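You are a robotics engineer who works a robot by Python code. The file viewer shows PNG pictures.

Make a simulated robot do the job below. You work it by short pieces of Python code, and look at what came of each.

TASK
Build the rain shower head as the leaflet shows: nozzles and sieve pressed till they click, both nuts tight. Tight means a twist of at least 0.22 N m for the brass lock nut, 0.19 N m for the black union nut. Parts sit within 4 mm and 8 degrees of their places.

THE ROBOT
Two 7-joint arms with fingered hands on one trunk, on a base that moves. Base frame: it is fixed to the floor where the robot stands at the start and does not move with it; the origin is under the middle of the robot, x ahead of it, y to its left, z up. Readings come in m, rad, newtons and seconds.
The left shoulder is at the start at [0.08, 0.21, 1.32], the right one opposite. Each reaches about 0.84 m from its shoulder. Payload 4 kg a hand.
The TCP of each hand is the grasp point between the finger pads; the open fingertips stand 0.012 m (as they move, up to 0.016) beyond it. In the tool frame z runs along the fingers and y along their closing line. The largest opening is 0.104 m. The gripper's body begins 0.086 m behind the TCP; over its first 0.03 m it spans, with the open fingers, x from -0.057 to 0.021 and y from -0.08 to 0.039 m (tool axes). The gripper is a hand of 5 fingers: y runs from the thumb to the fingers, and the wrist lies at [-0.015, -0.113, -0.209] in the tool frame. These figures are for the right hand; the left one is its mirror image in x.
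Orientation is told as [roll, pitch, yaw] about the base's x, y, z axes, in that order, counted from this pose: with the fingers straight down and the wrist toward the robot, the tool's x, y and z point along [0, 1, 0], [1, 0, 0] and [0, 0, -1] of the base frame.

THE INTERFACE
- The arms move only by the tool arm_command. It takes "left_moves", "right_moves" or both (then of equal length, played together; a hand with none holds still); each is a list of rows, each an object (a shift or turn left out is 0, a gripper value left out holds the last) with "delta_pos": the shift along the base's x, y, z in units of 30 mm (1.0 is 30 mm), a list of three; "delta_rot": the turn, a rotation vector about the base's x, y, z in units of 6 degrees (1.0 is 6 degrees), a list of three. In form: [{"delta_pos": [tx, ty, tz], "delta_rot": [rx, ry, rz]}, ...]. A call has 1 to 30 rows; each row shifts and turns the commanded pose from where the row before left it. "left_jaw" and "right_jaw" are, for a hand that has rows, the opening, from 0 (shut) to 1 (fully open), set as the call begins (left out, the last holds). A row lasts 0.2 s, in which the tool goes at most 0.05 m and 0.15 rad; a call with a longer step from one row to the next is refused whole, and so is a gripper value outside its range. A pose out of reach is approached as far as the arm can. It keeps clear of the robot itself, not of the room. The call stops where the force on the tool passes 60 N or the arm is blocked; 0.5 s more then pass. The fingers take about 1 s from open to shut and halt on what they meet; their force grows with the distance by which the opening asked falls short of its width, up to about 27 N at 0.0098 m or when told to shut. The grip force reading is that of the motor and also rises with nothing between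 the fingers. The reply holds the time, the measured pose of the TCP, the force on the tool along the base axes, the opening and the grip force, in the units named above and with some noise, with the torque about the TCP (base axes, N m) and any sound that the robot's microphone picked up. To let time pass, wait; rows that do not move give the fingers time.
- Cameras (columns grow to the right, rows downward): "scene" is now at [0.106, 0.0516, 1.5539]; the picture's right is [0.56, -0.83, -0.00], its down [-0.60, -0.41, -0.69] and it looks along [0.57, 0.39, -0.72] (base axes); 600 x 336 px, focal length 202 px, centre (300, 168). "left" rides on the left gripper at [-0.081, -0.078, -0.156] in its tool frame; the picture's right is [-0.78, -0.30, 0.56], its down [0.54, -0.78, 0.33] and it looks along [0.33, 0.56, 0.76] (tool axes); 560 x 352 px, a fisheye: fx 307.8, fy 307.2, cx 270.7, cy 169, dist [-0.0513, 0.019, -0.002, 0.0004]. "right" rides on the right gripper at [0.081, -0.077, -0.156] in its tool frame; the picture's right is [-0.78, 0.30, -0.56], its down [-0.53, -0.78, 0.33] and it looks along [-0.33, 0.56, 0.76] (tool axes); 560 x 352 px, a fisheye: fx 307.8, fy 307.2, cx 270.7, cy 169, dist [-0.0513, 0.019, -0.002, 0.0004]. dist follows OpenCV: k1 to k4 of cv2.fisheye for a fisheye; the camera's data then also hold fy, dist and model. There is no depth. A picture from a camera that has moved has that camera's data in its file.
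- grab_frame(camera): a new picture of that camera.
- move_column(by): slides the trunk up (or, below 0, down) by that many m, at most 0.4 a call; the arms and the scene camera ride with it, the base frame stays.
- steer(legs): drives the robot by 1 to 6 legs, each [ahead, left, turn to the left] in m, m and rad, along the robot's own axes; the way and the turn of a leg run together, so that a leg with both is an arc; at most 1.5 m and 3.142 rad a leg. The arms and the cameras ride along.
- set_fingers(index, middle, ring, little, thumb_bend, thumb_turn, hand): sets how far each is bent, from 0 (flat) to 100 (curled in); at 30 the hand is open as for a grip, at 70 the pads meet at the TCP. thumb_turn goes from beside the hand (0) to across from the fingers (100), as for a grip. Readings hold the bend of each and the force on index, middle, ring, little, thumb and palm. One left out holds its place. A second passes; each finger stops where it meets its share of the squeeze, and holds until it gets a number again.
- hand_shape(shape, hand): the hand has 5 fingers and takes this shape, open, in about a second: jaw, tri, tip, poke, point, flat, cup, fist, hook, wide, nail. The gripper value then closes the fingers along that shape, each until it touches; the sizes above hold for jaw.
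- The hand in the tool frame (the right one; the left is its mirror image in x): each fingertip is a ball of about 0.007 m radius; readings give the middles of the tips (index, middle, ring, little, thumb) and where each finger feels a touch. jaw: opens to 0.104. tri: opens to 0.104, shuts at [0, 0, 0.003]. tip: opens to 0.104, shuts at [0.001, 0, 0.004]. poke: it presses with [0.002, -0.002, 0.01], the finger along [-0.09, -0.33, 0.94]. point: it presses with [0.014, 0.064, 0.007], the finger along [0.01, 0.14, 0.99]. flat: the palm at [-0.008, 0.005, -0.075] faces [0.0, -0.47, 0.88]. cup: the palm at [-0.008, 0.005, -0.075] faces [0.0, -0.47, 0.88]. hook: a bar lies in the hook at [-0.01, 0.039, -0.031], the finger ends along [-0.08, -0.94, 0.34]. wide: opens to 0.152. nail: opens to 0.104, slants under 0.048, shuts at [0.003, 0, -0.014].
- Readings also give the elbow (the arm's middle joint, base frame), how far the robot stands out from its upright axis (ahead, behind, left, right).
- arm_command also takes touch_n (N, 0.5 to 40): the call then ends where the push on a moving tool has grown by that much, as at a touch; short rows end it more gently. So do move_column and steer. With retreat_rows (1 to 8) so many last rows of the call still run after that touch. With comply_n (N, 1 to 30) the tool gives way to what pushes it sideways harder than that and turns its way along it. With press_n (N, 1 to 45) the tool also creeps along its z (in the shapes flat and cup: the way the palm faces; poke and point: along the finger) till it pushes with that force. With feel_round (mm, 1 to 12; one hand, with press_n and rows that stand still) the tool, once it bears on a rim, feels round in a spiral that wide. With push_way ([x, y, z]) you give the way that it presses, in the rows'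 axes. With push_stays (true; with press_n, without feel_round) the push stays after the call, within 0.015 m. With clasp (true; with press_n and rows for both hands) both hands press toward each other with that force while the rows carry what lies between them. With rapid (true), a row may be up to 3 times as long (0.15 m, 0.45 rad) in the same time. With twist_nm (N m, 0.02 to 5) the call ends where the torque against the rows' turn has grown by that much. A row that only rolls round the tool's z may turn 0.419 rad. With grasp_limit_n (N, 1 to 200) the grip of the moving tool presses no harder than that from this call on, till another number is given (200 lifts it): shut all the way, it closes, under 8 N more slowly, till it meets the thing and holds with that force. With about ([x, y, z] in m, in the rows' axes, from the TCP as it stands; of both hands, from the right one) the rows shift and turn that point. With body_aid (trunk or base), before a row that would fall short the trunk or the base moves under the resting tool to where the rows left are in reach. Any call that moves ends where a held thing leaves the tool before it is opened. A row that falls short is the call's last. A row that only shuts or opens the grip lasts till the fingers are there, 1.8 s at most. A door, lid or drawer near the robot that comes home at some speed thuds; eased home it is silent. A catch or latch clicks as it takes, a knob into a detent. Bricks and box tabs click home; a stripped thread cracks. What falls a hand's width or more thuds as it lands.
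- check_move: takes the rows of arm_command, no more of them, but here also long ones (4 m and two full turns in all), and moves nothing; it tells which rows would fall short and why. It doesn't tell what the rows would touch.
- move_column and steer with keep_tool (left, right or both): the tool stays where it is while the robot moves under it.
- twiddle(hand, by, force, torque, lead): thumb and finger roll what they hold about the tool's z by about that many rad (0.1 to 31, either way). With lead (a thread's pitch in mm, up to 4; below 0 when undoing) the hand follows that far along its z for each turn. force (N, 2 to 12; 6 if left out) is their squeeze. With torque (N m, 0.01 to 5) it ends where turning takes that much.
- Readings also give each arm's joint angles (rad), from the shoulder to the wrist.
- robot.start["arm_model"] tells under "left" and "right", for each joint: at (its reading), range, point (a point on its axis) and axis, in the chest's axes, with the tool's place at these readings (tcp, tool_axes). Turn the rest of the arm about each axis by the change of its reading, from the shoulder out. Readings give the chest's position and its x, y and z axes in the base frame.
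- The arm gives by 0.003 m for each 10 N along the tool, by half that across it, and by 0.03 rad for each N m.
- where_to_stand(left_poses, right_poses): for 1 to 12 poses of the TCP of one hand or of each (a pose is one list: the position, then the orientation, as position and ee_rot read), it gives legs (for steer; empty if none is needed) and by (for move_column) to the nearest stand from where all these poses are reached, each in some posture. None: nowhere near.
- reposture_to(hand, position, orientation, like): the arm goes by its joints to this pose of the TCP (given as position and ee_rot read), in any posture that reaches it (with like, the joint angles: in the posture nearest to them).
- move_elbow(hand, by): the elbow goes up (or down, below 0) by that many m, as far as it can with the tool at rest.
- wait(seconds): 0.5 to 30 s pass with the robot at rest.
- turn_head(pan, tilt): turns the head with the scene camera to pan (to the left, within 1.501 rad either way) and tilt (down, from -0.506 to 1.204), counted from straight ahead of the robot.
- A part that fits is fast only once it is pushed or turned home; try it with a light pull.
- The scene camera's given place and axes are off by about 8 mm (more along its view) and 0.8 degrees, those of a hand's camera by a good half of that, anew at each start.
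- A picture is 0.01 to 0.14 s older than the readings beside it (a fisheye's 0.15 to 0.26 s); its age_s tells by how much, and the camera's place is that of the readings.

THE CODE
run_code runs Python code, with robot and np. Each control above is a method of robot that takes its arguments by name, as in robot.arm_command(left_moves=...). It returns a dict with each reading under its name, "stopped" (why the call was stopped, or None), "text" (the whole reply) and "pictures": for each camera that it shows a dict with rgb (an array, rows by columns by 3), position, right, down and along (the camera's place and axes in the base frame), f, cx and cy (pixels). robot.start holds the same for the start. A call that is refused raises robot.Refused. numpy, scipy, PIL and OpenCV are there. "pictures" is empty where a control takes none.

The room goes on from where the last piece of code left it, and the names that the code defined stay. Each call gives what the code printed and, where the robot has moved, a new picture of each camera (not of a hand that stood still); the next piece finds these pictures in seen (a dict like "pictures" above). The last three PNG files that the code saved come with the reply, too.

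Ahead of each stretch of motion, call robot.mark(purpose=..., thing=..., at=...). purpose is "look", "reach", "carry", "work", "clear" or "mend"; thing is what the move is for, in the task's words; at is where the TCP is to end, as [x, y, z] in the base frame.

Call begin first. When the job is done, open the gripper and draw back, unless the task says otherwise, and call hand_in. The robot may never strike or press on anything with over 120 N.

Request:
begin()

```text
The code runs in /workdir/runs/start0.
clock: 0.0
left_position: [0.3872, 0.409, 1.1455]
left_ee_rot: [-0.001, 0.004, 0.0]
left_wrist_force: [-0.6, 1.0, -0.2]
left_torque: [0.02, 0.01, -0.03]
left_grip_width: 0.1035
left_gripper_force: 0.0
left_shape: jaw
left_bend: [30.0, 30.0, 30.0, 30.0, 30.0, 97.0]
left_finger forces: [0.0, 0.0, 0.0, 0.0, 0.1, 0.0]
left_fingertips: [[-0.0055, 0.0579, 0.0025], [0.0105, 0.0584, 0.0042], [0.0273, 0.0595, 0.0], [0.0429, 0.0567, -0.0193], [-0.0008, -0.0589, 0.0021]]
left_joint angles: [1.436, 0.852, -0.719, 2.012, 0.998, -1.841, -0.047]
left_elbow: [0.0979, 0.4254, 1.109]
right_position: [0.5566, 0.0874, 1.1205]
right_ee_rot: [-0.001, -0.001, -0.003]
right_wrist_force: [0.0, 0.3, 1.1]
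right_torque: [0.01, 0.0, -0.04]
right_grip_width: 0.1038
right_gripper_force: 0.2
right_shape: jaw
right_bend: [30.0, 30.0, 30.0, 30.0, 30.0, 97.0]
right_finger forces: [0.0, 0.0, 0.0, 0.0, 0.0, 0.0]
right_fingertips: [[0.0059, 0.058, 0.003], [-0.0111, 0.0591, 0.0044], [-0.028, 0.0591, -0.0001], [-0.0426, 0.0566, -0.0192], [0.0002, -0.0592, 0.0023]]
right_joint angles: [-0.089, 1.904, -2.005, 1.283, 1.354, -1.133, 1.484]
right_elbow: [0.3596, -0.2036, 1.4238]
trunk travel left (down, up): [-0.695, 0.145]
robot x, y, heading: [0.0007, 0.0013, 0.002]
stands out: [0.632, 0.27, 0.5, 0.278]
chest position: [0.0023, 0.002, 1.3189]
chest axes: [[1.0, 0.0, -0.0024], [0.0, 1.0, -0.0014], [0.0024, 0.0014, 1.0]]
head pan, tilt: [0.6, 0.806]
at 0 s; pictures: scene, right, left
```

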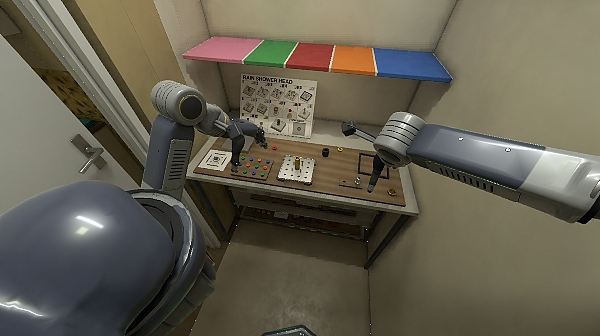

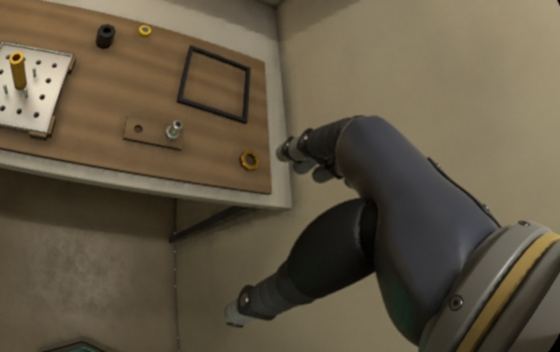

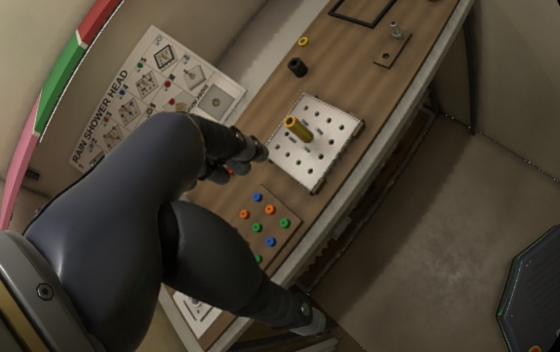

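```python
import cv2, os, json
from PIL import Image
print(os.getcwd())
print(robot.start.keys())
for k,v in robot.start['pictures'].items():
    print(k,{a:(b if a!='rgb' else b.shape) for a,b in v.items()})
print(robot.start['arm_model'])
def save(img,name,scale=1,box=None):
    im=img
    if box is not None:
        x0,y0,x1,y1=box; im=img[y0:y1,x0:x1]
    im=cv2.resize(im,None,fx=scale,fy=scale,interpolation=cv2.INTER_CUBIC)
    Image.fromarray(im).save(name)
P=robot.start['pictures']
save(P['scene']['rgb'],'a.png',5,(180,60,430,230))
save(P['left']['rgb'],'b.png',3,(50,0,480,352))
save(P['right']['rgb'],'c.png',4,(0,0,320,230))
print([m for m in dir(robot) if not m.startswith('_')])
```

```text
/workdir/runs/start0
dict_keys(['stopped', 'text', 'clock', 'left_position', 'left_ee_rot', 'left_wrist_force', 'left_torque', 'left_grip_width', 'left_gripper_force', 'left_shape', 'left_bend', 'left_finger forces', 'left_fingertips', 'left_joint angles', 'left_elbow', 'right_position', 'right_ee_rot', 'right_wrist_force', 'right_torque', 'right_grip_width', 'right_gripper_force', 'right_shape', 'right_bend', 'right_finger forces', 'right_fingertips', 'right_joint angles', 'right_elbow', 'trunk travel left (down, up)', 'robot x, y, heading', 'stands out', 'chest position', 'chest axes', 'head pan, tilt', 'pictures', 'arm_model'])
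scene {'position': array([0.106 , 0.0516, 1.5539]), 'right': array([ 5.645e-01, -8.254e-01, -2.000e-04]), 'down': array([-0.5977, -0.4086, -0.6898]), 'along': array([ 0.5693,  0.3895, -0.724 ]), 'f': 202.4, 'cx': 300.0, 'cy': 168.0, 'age_s': 0.034, 'rgb': (336, 600, 3)}
right {'position': array([0.4786, 0.1701, 1.2749]), 'right': array([ 0.2946, -0.777 ,  0.5563]), 'down': array([-0.7788, -0.5326, -0.3314]), 'along': array([ 0.5538, -0.3356, -0.7621]), 'f': 307.8, 'cx': 270.7, 'cy': 169.0, 'fy': 307.2, 'dist': array([-0.0513,  0.019 , -0.002 ,  0.0004]), 'model': 'fisheye', 'age_s': 0.254, 'rgb': (352, 560, 3)}
left {'position': array([0.3085, 0.3299, 1.3002]), 'right': array([-0.2971, -0.7772, -0.5547]), 'down': array([-0.7774,  0.5343, -0.3321]), 'along': array([ 0.5544,  0.3325, -0.7629]), 'f': 307.8, 'cx': 270.7, 'cy': 169.0, 'fy': 307.2, 'dist': array([-0.0513,  0.019 , -0.002 ,  0.0004]), 'model': 'fisheye', 'age_s': 0.211, 'rgb': (352, 560, 3)}
{'left': {'at': [1.43693, 0.85172, -0.71925, 2.01289, 0.99815, -1.84115, -0.04747], 'range': [[-1.8675, 1.8675], [-1.15192, 2.16421], [-2.56563, 2.56563], [0.03491, 2.56563], [-2.86234, 2.86234], [-2.00713, 2.00713], [-3.00197, 3.00197]], 'point': [[0.0766, 0.208, 0.0706], [0.0768, 0.2081, 0.0006], [0.086, 0.2753, -0.0586], [0.093, 0.424, -0.208], [0.1431, 0.4114, -0.1247], [0.2666, 0.4204, 0.0375], [0.3089, 0.4205, -0.0182]], 'axis': [[-0.0024, -0.0014, 1.0], [0.9911, -0.1334, 0.0022], [-0.102, -0.7466, 0.6574], [0.6889, -0.5298, -0.4948], [-0.605, -0.0442, -0.795], [0.0377, -0.9989, 0.0269], [-0.6048, -0.0014, 0.7963]], 'slides': [False, False, False, False, False, False, False], 'tcp': [0.3808, 0.4057, -0.1713], 'tool_axes': [[0.0, 1.0, 0.0018], [1.0, 0.0, 0.0038], [0.0038, 0.0018, -1.0]]}, 'right': {'at': [-0.08971, 1.90398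, -2.00591, 1.28317, 1.35385, -1.13237, 1.48318], 'range': [[-1.8675, 1.8675], [-1.15192, 2.16421], [-2.56563, 2.56563], [0.03491, 2.56563], [-2.86234, 2.86234], [-2.00713, 2.00713], [-3.00197, 3.00197]], 'point': [[0.0766, -0.212, 0.07], [0.0768, -0.2119, 0.0], [0.1614, -0.2043, 0.0296], [0.3578, -0.205, 0.1067], [0.3709, -0.1148, 0.0706], [0.4365, 0.0693, 0.012], [0.4789, 0.0694, -0.0437]], 'axis': [[0.0024, 0.0014, -1.0], [0.0895, -0.996, -0.0012], [0.9404, 0.0841, 0.3294], [-0.3352, 0.3921, 0.8567], [0.3215, 0.9023, -0.2872], [0.7927, -0.0906, 0.6028], [0.6054, 0.0014, -0.7959]], 'slides': [False, False, False, False, False, False, False], 'tcp': [0.551, 0.0847, -0.1966], 'tool_axes': [[0.0016, 1.0, 0.003], [1.0, -0.0016, 0.0045], [0.0045, 0.003, -1.0]]}}
['Refused', 'start']
at 0 s; pictures: a.png, b.png, c.png
```

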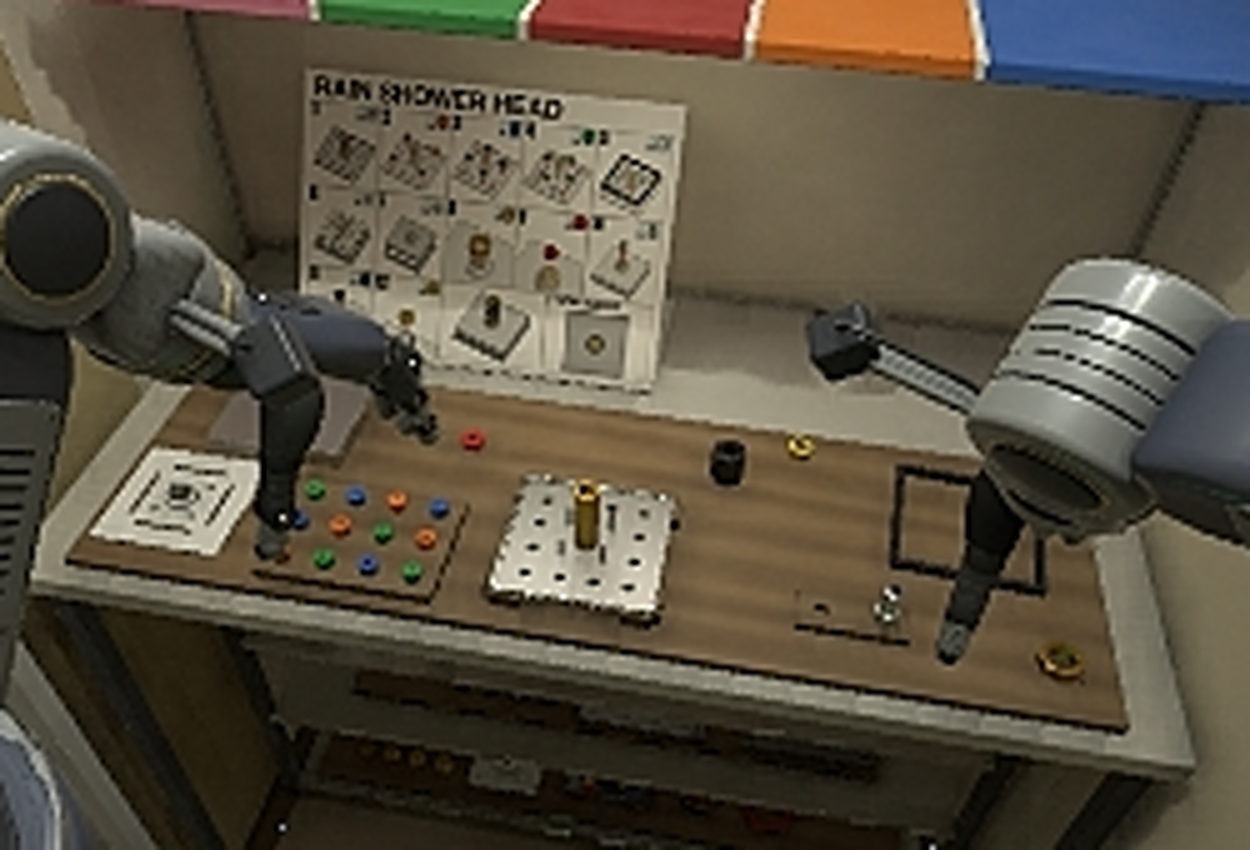

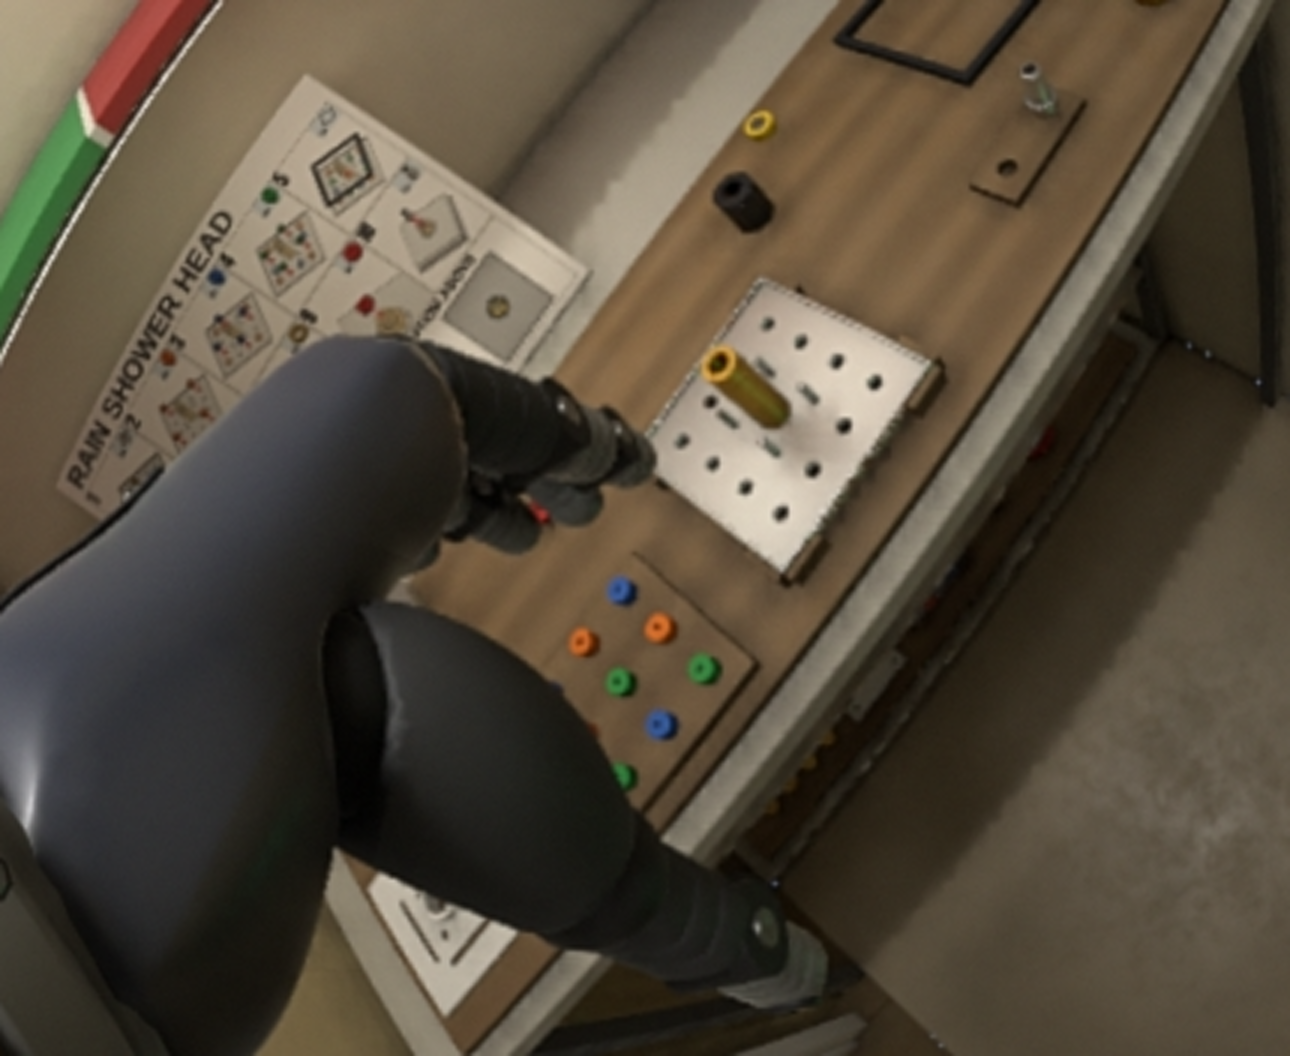

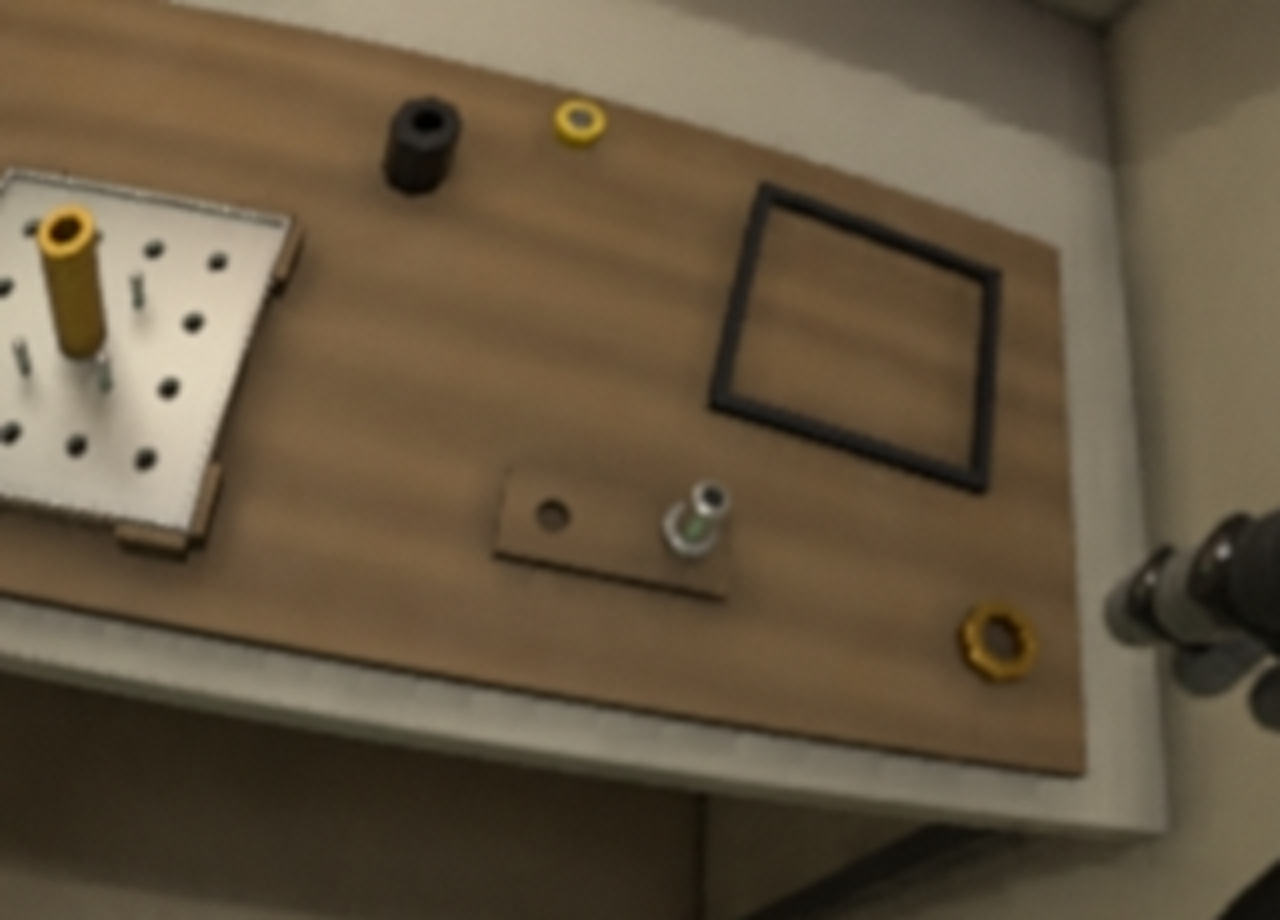

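```python
from scipy.spatial.transform import Rotation as Rot
from scipy.optimize import least_squares
np.set_printoptions(precision=4,suppress=True,linewidth=160)
def camR(c):
    M=np.array([c['right'],c['down'],c['along']],float).T
    U,_,Vt=np.linalg.svd(M); return U@Vt
def ray(c,u,v):
    x=(u-c['cx'])/c['f']; y=(v-c['cy'])/c.get('fy',c['f'])
    if c.get('model')=='fisheye':
        td=np.hypot(x,y); k=c['dist']; th=td
        for i in range(15):
            f=th*(1+k[0]*th**2+k[1]*th**4+k[2]*th**6+k[3]*th**8)-td
            df=1+3*k[0]*th**2+5*k[1]*th**4+7*k[2]*th**6+9*k[3]*th**8
            th-=f/df
        d=np.array([np.sin(th)*x/td,np.sin(th)*y/td,np.cos(th)]) if td>1e-9 else np.array([0,0,1.])
    else:
        d=np.array([x,y,1.]); d/=np.linalg.norm(d)
    return camR(c)@d
def proj(c,X):
    X=np.asarray(X,float); p=(X-np.asarray(c['position']))@camR(c)
    if c.get('model')=='fisheye':
        r=np.hypot(p[...,0],p[...,1]); th=np.arctan2(r,p[...,2]); k=c['dist']
        td=th*(1+k[0]*th**2+k[1]*th**4+k[2]*th**6+k[3]*th**8); s=td/np.maximum(r,1e-12)
        return np.stack([c['cx']+c['f']*p[...,0]*s,c['cy']+c['fy']*p[...,1]*s],-1)
    z=np.where(p[...,2]>1e-3,p[...,2],np.nan)
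    return np.stack([c['cx']+c['f']*p[...,0]/z,c['cy']+c['f']*p[...,1]/z],-1)
def onz(c,u,v,z):
    d=ray(c,u,v); o=np.asarray(c['position']); return o+d*(z-o[2])/d[2]
def tri(obs):
    A=np.zeros((3,3));b=np.zeros(3)
    for c,u,v in obs:
        d=ray(c,u,v);M=np.eye(3)-np.outer(d,d);A+=M;b+=M@np.asarray(c['position'])
    X=np.linalg.solve(A,b)
    return X,[np.round(proj(c,X)-[u,v],1).tolist() for c,u,v in obs]
def rect(c,O,ex,ey,w,h,res):
    # image whose columns go along ex, rows along ey, origin O (top left)
    nu=int(w/res);nv=int(h/res)
    uu,vv=np.meshgrid(np.arange(nu)*res,np.arange(nv)*res)
    X=np.asarray(O)+uu[...,None]*np.asarray(ex)+vv[...,None]*np.asarray(ey)
    q=np.nan_to_num(proj(c,X),nan=-100).astype(np.float32)
    return cv2.remap(c['rgb'],q[...,0],q[...,1],cv2.INTER_CUBIC)
S,L,R=P['scene'],P['left'],P['right']
def s_(u,v): return (S,180+(u+.5)/5-.5,60+(v+.5)/5-.5)
def l_(u,v): return (L,50+(u+.5)/3-.5,(v+.5)/3-.5)
def r_(u,v): return (R,(u+.5)/4-.5,(v+.5)/4-.5)
pts={'stemtop':[s_(586,488),l_(719,364),r_(67,230)],
'sieve':[s_(800,445),l_(759,124),r_(580,120)],
'union top':[s_(729,450),l_(735,188),r_(428,120)],
'hole':[s_(821,608),l_(1007,168),r_(552,514)],
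'ball top':[s_(892,592),l_(1029,70),r_(711,497)],
'locknut':[s_(1061,658),r_(998,640)],
'plate NR':[s_(655,612),l_(937,360),r_(190,530)],
'plate FR':[s_(675,497),l_(762,280),r_(290,218)],
'plate NL':[s_(490,592),l_(785,572)],
'gasket NL':[s_(893,565),l_(968,82),r_(712,405)],
'mat NR':[s_(1126,726),r_(1084,772)],
'leaf TR':[s_(686,105),l_(306,76)],
'leaf BR':[s_(652,390),l_(590,272)],
'leaf TL':[s_(306,70),l_(56,490)],
'green':[s_(412,571),l_(703,667)],
'blue':[s_(438,507),l_(621,590)],
}
for k,o in pts.items(): print(k,*tri(o))
```

```text
stemtop [0.6544 0.4373 0.9127] [[1.3, 1.4], [-1.9, -0.1], [-2.5, -2.3]]
sieve [0.8929 0.334  0.8483] [[0.4, 0.7], [-0.5, -0.5], [-1.0, -1.1]]
union top [0.8164 0.3772 0.8746] [[0.8, 0.8], [-1.2, -0.5], [-1.8, -0.9]]
hole [0.7073 0.2183 0.8471] [[0.7, 0.0], [-0.7, -0.2], [-1.7, 0.7]]
ball top [0.7298 0.1676 0.8851] [[0.7, -0.6], [-0.1, 0.6], [-1.5, 1.4]]
locknut [0.7905 0.0222 0.8295] [[0.3, -0.2], [-0.8, 0.4]]
plate NR [0.6128 0.3336 0.8531] [[1.3, 0.6], [-2.1, -0.2], [-2.9, 0.5]]
plate FR [0.7514 0.3997 0.8485] [[0.8, 0.7], [-1.4, -0.4], [-1.8, -0.5]]
plate NL [0.5305 0.4596 0.8824] [[0.3, -0.2], [0.3, 0.9]]
gasket NL [0.8013 0.1893 0.8397] [[0.2, -0.2], [-0.0, 0.2], [-0.4, 0.5]]
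mat NR [ 0.7639 -0.0475  0.8153] [[0.6, -0.4], [-1.3, 0.6]]
leaf TR [1.0824 0.6042 1.0747] [[0.4, 0.7], [-1.6, 0.1]]
leaf BR [0.8901 0.5199 0.8389] [[-0.1, 1.0], [-1.8, -1.2]]
leaf TL [0.9804 1.1058 1.0385] [[-0.3, -0.0], [0.2, -0.4]]
green [0.4921 0.5097 0.9137] [[0.4, -0.2], [0.1, 1.3]]
blue [0.5499 0.5308 0.9296] [[-0.1, 0.1], [-0.1, -0.3]]
at 0 s; pictures: none, as the robot has not moved
```

```python
def grid(im,O,res,step=0.1,xs=None):
    im=im.copy()
    H,W=im.shape[:2]
    # cols along -y, rows along -x
    for x in np.arange(np.floor(O[0]/step)*step,O[0]-H*res,-step):
        r=int((O[0]-x)/res); cv2.line(im,(0,r),(W,r),(0,255,255),1); cv2.putText(im,'%.2f'%x,(2,r-2),0,0.45,(255,255,0),1)
    for y in np.arange(np.floor(O[1]/step)*step,O[1]-W*res,-step):
        cc=int((O[1]-y)/res); cv2.line(im,(cc,0),(cc,H),(0,255,255),1); cv2.putText(im,'%.2f'%y,(cc+2,12),0,0.45,(255,255,0),1)
    return im
for n,c in (('a',S),('b',L),('c',R)):
    O=[1.2,1.2,0.835]
    Image.fromarray(grid(rect(c,O,[0,-1,0],[-1,0,0],1.5,1.1,0.0013),O,0.0013)).save(n+'.png')
```

```text
at 0 s; pictures: a.png, b.png, c.png
```

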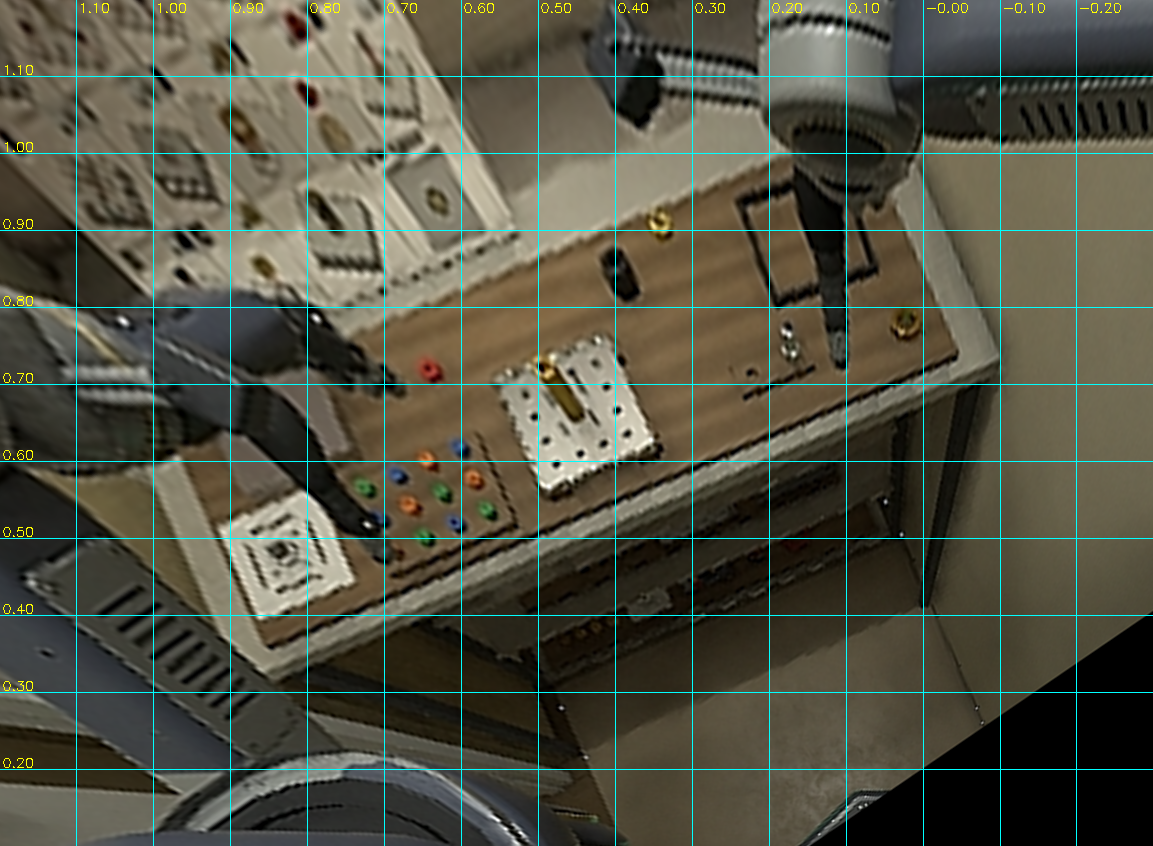

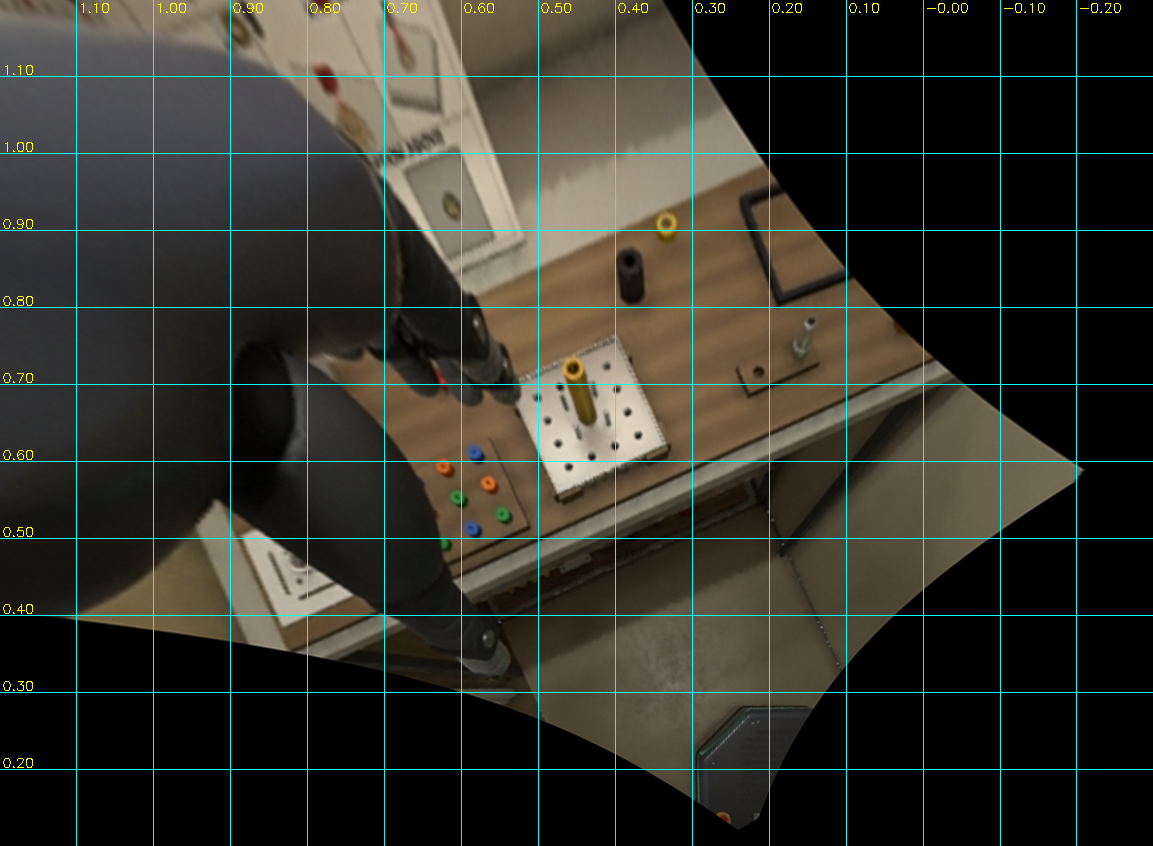

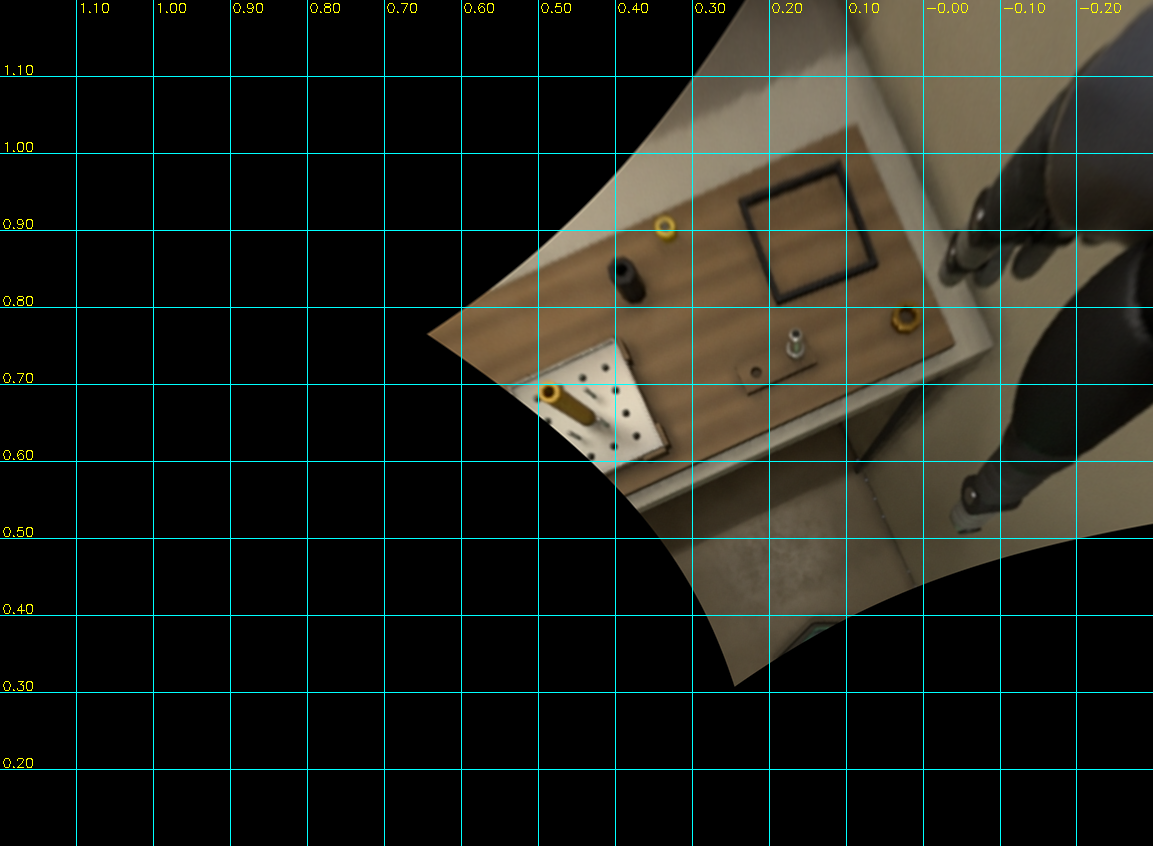

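```python
def avg(cam,n=6):
    fr=[robot.grab_frame(camera=cam) for i in range(n)]
    ps=[f['pictures'][cam] for f in fr]
    c=dict(ps[-1]); 
    c['rgb']=np.clip(np.mean([p['rgb'].astype(float) for p in ps],0)+.5,0,255).astype(np.uint8)
    for k in ('position','right','down','along'): c[k]=np.mean([p[k] for p in ps],0)
    return c
f=robot.grab_frame(camera='scene'); print(f.keys(), f['text'])
S0=avg('scene')
save(S0['rgb'],'a.png',2.6)
save(S0['rgb'],'b.png',5,(0,0,260,300))
save(L['rgb'],'c.png',2.5)
```

```text
dict_keys(['stopped', 'text', 'taken', 'pictures']) taken
at 0 s; pictures: a.png, b.png, c.png
```

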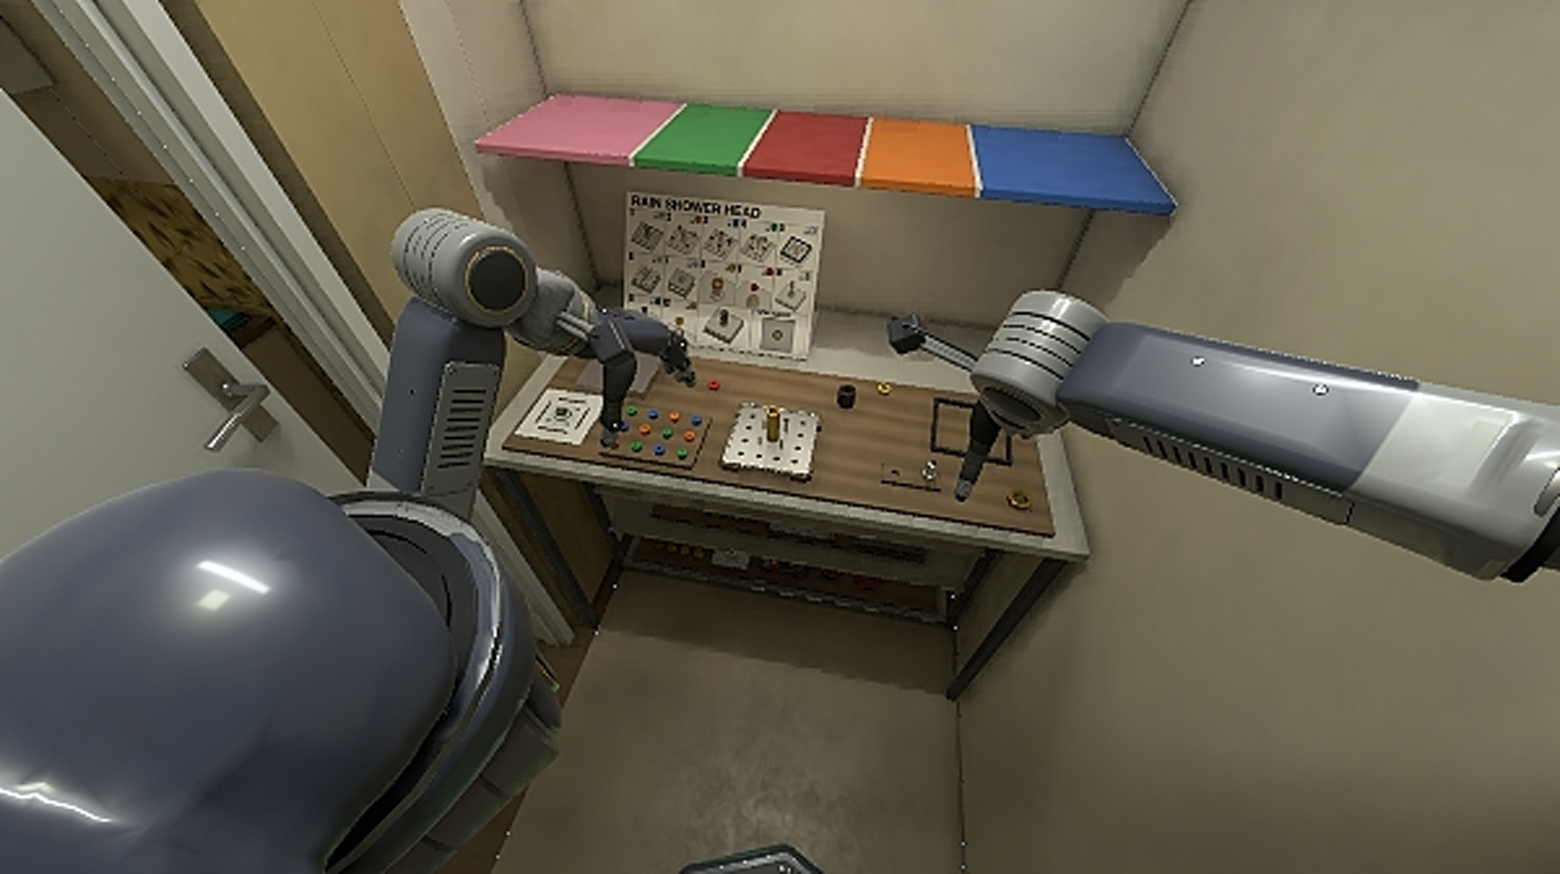

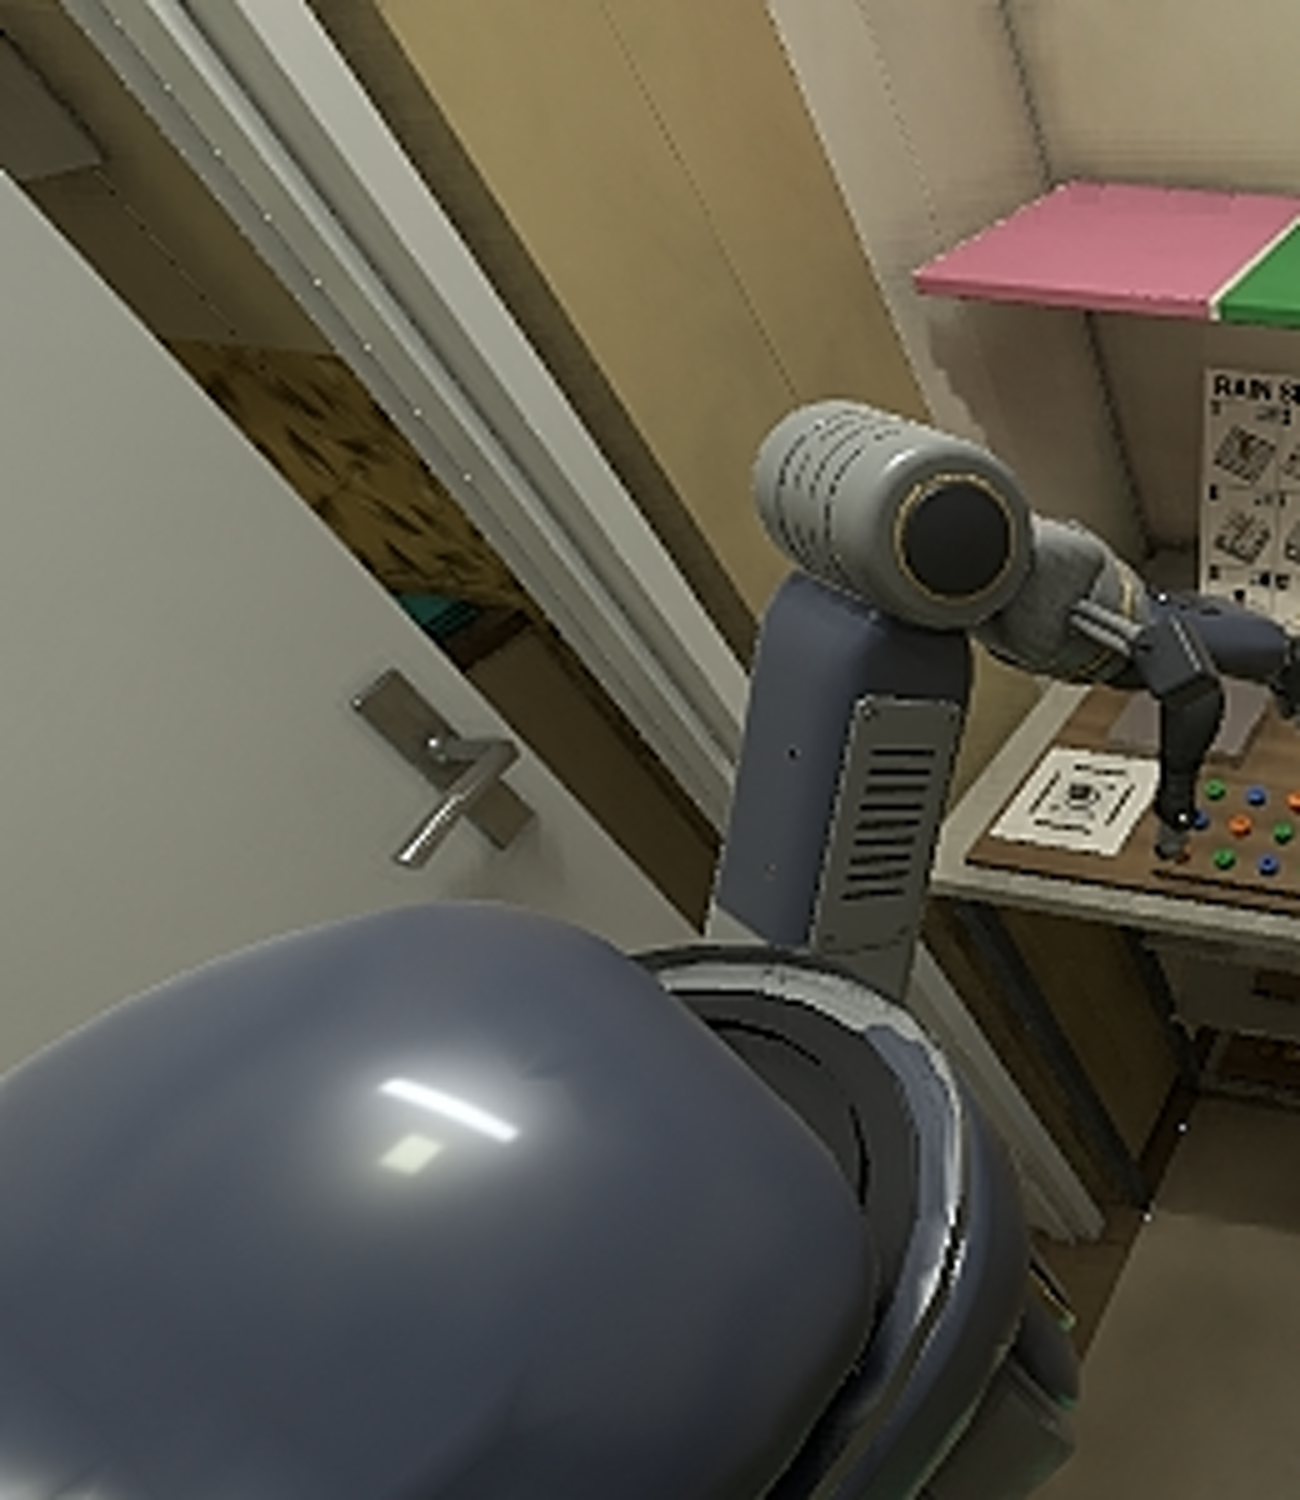

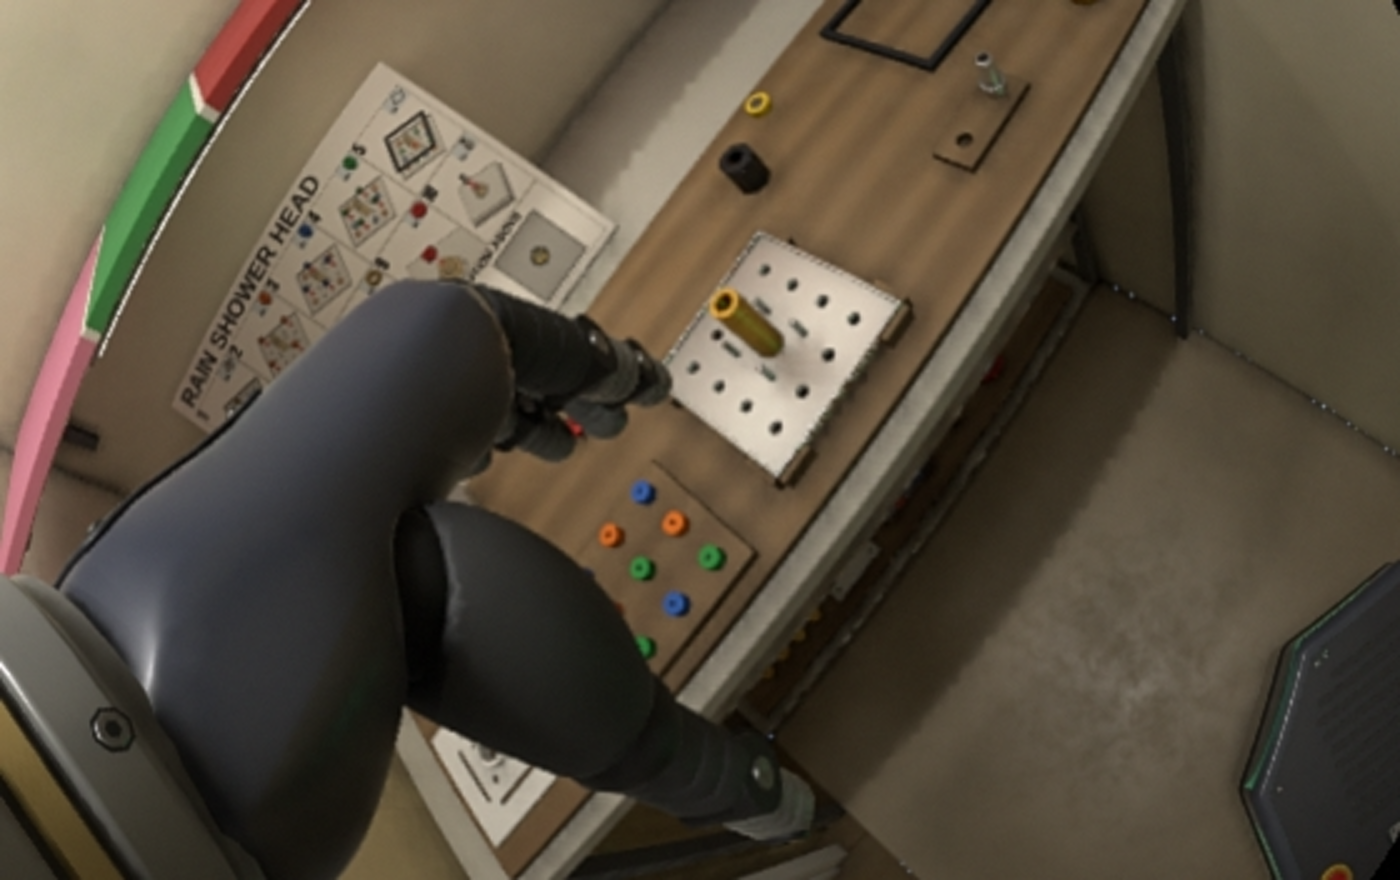

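```python
HD=0.414
def Rz(a): return Rot.from_euler('z',a).as_matrix()
def toT(X): return np.asarray(X)@Rz(HD)
def toB(X): return np.asarray(X)@Rz(HD).T
def sp(u,v,s=2.6): return ((u+.5)/s-.5,(v+.5)/s-.5)
for n,p in dict(doorframe=(570,642),legL=(597,628),legR=(952,697),wallR=(962,870),wallR2=(957,720),floorL=(497,870),legLb=(618,570),legRb=(953,628),base=(790,848)).items():
    print(n,toT(onz(S0,*sp(*p),0)))
for n,a,b in (('pg',(632,160),(90,332)),('gr',(741,168),(205,108))):
    X,e=tri([(S0,*sp(*a)),(L,*sp(*b,2.5))]); print(n,toT(X),e)
for z in (1.2,1.25):
  for n,p in dict(shL=(477,146),shR=(1173,205),shLb=(556,95),shRb=(1126,138)).items(): print(n,toT(onz(S0,*sp(*p),z)))
for n,p in dict(tNL=(480,458),tNR=(1088,553),tFL=(597,288),tFR=(1040,335)).items(): print(n,toT(onz(S0,*sp(*p),0.83)))
print('handle',[toT(onz(S0,*sp(212,445),z)) for z in (0.95,1.0,1.05)])
for k,o in pts.items(): print(k,toT(tri(o)[0]))
print(toT(robot.start['left_position']),toT(robot.start['right_position']))
```

```text
doorframe [0.6309 0.7399 0.    ]
legL [0.6859 0.679  0.    ]
legR [ 0.6833 -0.3722  0.    ]
wallR [ 0.3066 -0.3814  0.    ]
wallR2 [ 0.6261 -0.3833 -0.    ]
floorL [0.1101 0.6641 0.    ]
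legLb [ 0.8826  0.6937 -0.    ]
legRb [ 0.8853 -0.3822  0.    ]
base [0.2732 0.0122 0.    ]
pg [1.0238 0.4349 1.228 ] [[0.1, 0.0], [-0.1, 0.2]]
gr [0.9962 0.2335 1.236 ] [[0.5, 0.4], [-1.2, 0.6]]
shL [1.1179 0.8011 1.2   ]
shR [ 1.0717 -0.4561  1.2   ]
shLb [1.4856 0.8215 1.2   ]
shRb [ 1.4037 -0.4663  1.2   ]
shL [0.9766 0.6886 1.25  ]
shR [ 0.937 -0.391  1.25 ]
shLb [1.2923 0.7061 1.25  ]
shRb [ 1.222  -0.3998  1.25  ]
tNL [0.6431 0.6644 0.83  ]
tNR [ 0.6385 -0.3886  0.83  ]
tFL [1.2364 0.7024 0.83  ]
tFR [ 1.2321 -0.4011  0.83  ]
handle [array([0.5033, 0.9827, 0.95  ]), array([0.4713, 0.9017, 1.    ]), array([0.4394, 0.8207, 1.05  ])]
stemtop [0.775  0.1372 0.9127]
sieve [ 0.9519 -0.0534  0.8483]
union top [0.8991 0.0169 0.8746]
hole [ 0.7354 -0.0846  0.8471]
ball top [ 0.7356 -0.1402  0.8851]
locknut [ 0.7326 -0.2977  0.8295]
plate NR [0.6952 0.0589 0.8531]
plate FR [0.8487 0.0636 0.8485]
plate NL [0.6705 0.2074 0.8824]
gasket NL [ 0.8097 -0.1491  0.8397]
mat NR [ 0.6802 -0.3507  0.8153]
leaf TR [1.234  0.1178 1.0747]
leaf BR [1.024  0.1179 0.8389]
leaf TL [1.3424 0.618  1.0385]
green [0.6555 0.2687 0.9137]
blue [0.717  0.2647 0.9296]
[0.519  0.2187 1.1455] [ 0.5447 -0.1439  1.1205]
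at 0 s; pictures: none, as the robot has not moved
```

```python
AM=robot.start['arm_model']
R0=np.array([[0,1,0],[1,0,0],[0,0,-1.]]).T   # tool axes (columns) at zero orientation
def Rtool(rpy): return Rot.from_euler('xyz',rpy).as_matrix()@R0
def rpy_of(Rm): return Rot.from_matrix(Rm@R0.T).as_euler('xyz')
def fk(hand,q,full=False):
    m=AM[hand]; Rm=np.eye(3); t=np.zeros(3); ps=[];ax=[]
    for i in range(7):
        p=np.array(m['point'][i]); a=np.array(m['axis'][i]); a=a/np.linalg.norm(a)
        ps.append(Rm@p+t); ax.append(Rm@a)
        Ri=Rot.from_rotvec(a*(q[i]-m['at'][i])).as_matrix()
        t=t+Rm@(p-Ri@p); Rm=Rm@Ri
    X=Rm@np.array(m['tcp'])+t; Rt=Rm@np.array(m['tool_axes']).T
    return (X,Rt,np.array(ps),np.array(ax)) if full else (X,Rt)
for h in ('left','right'):
    X,Rt,ps,ax=fk(h,robot.start[h+'_joint angles'],True); print(X,ps[3],np.linalg.norm(ps[3]-ps[1]),np.linalg.norm(ps[5]-ps[3]))
def pose(u,v,z,yaw=0): return list(toB([u,v,z]))+[0,0,HD+yaw]
lp=[pose(.775,.137,.85),pose(.775,.137,1.0),pose(.72,.42,.84),pose(.77,.56,.84),pose(.9,.51,.84),pose(.91,.29,.84)]
rp=[pose(.775,.137,.85),pose(.775,.137,1.0),pose(.95,-.05,.84),pose(.884,-.22,.84),pose(.73,-.297,.84),pose(.735,-.14,.87)]
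r=robot.where_to_stand(left_poses=lp,right_poses=rp); print(r)
```

```text
[ 0.3811  0.4057 -0.1713] [ 0.0932  0.424  -0.2079] 0.30064798398617976 0.3006994673706616
[ 0.5511  0.0845 -0.1964] [ 0.3578 -0.2052  0.1067] 0.30065511896202307 0.3006697025196418
{'stopped': None, 'text': 'legs: [[0.3, 0.3, 0.0]]\nby: -0.1', 'legs': [[0.3, 0.3, 0.0]], 'by': -0.1, 'pictures': {}}
at 0 s; pictures: scene
```

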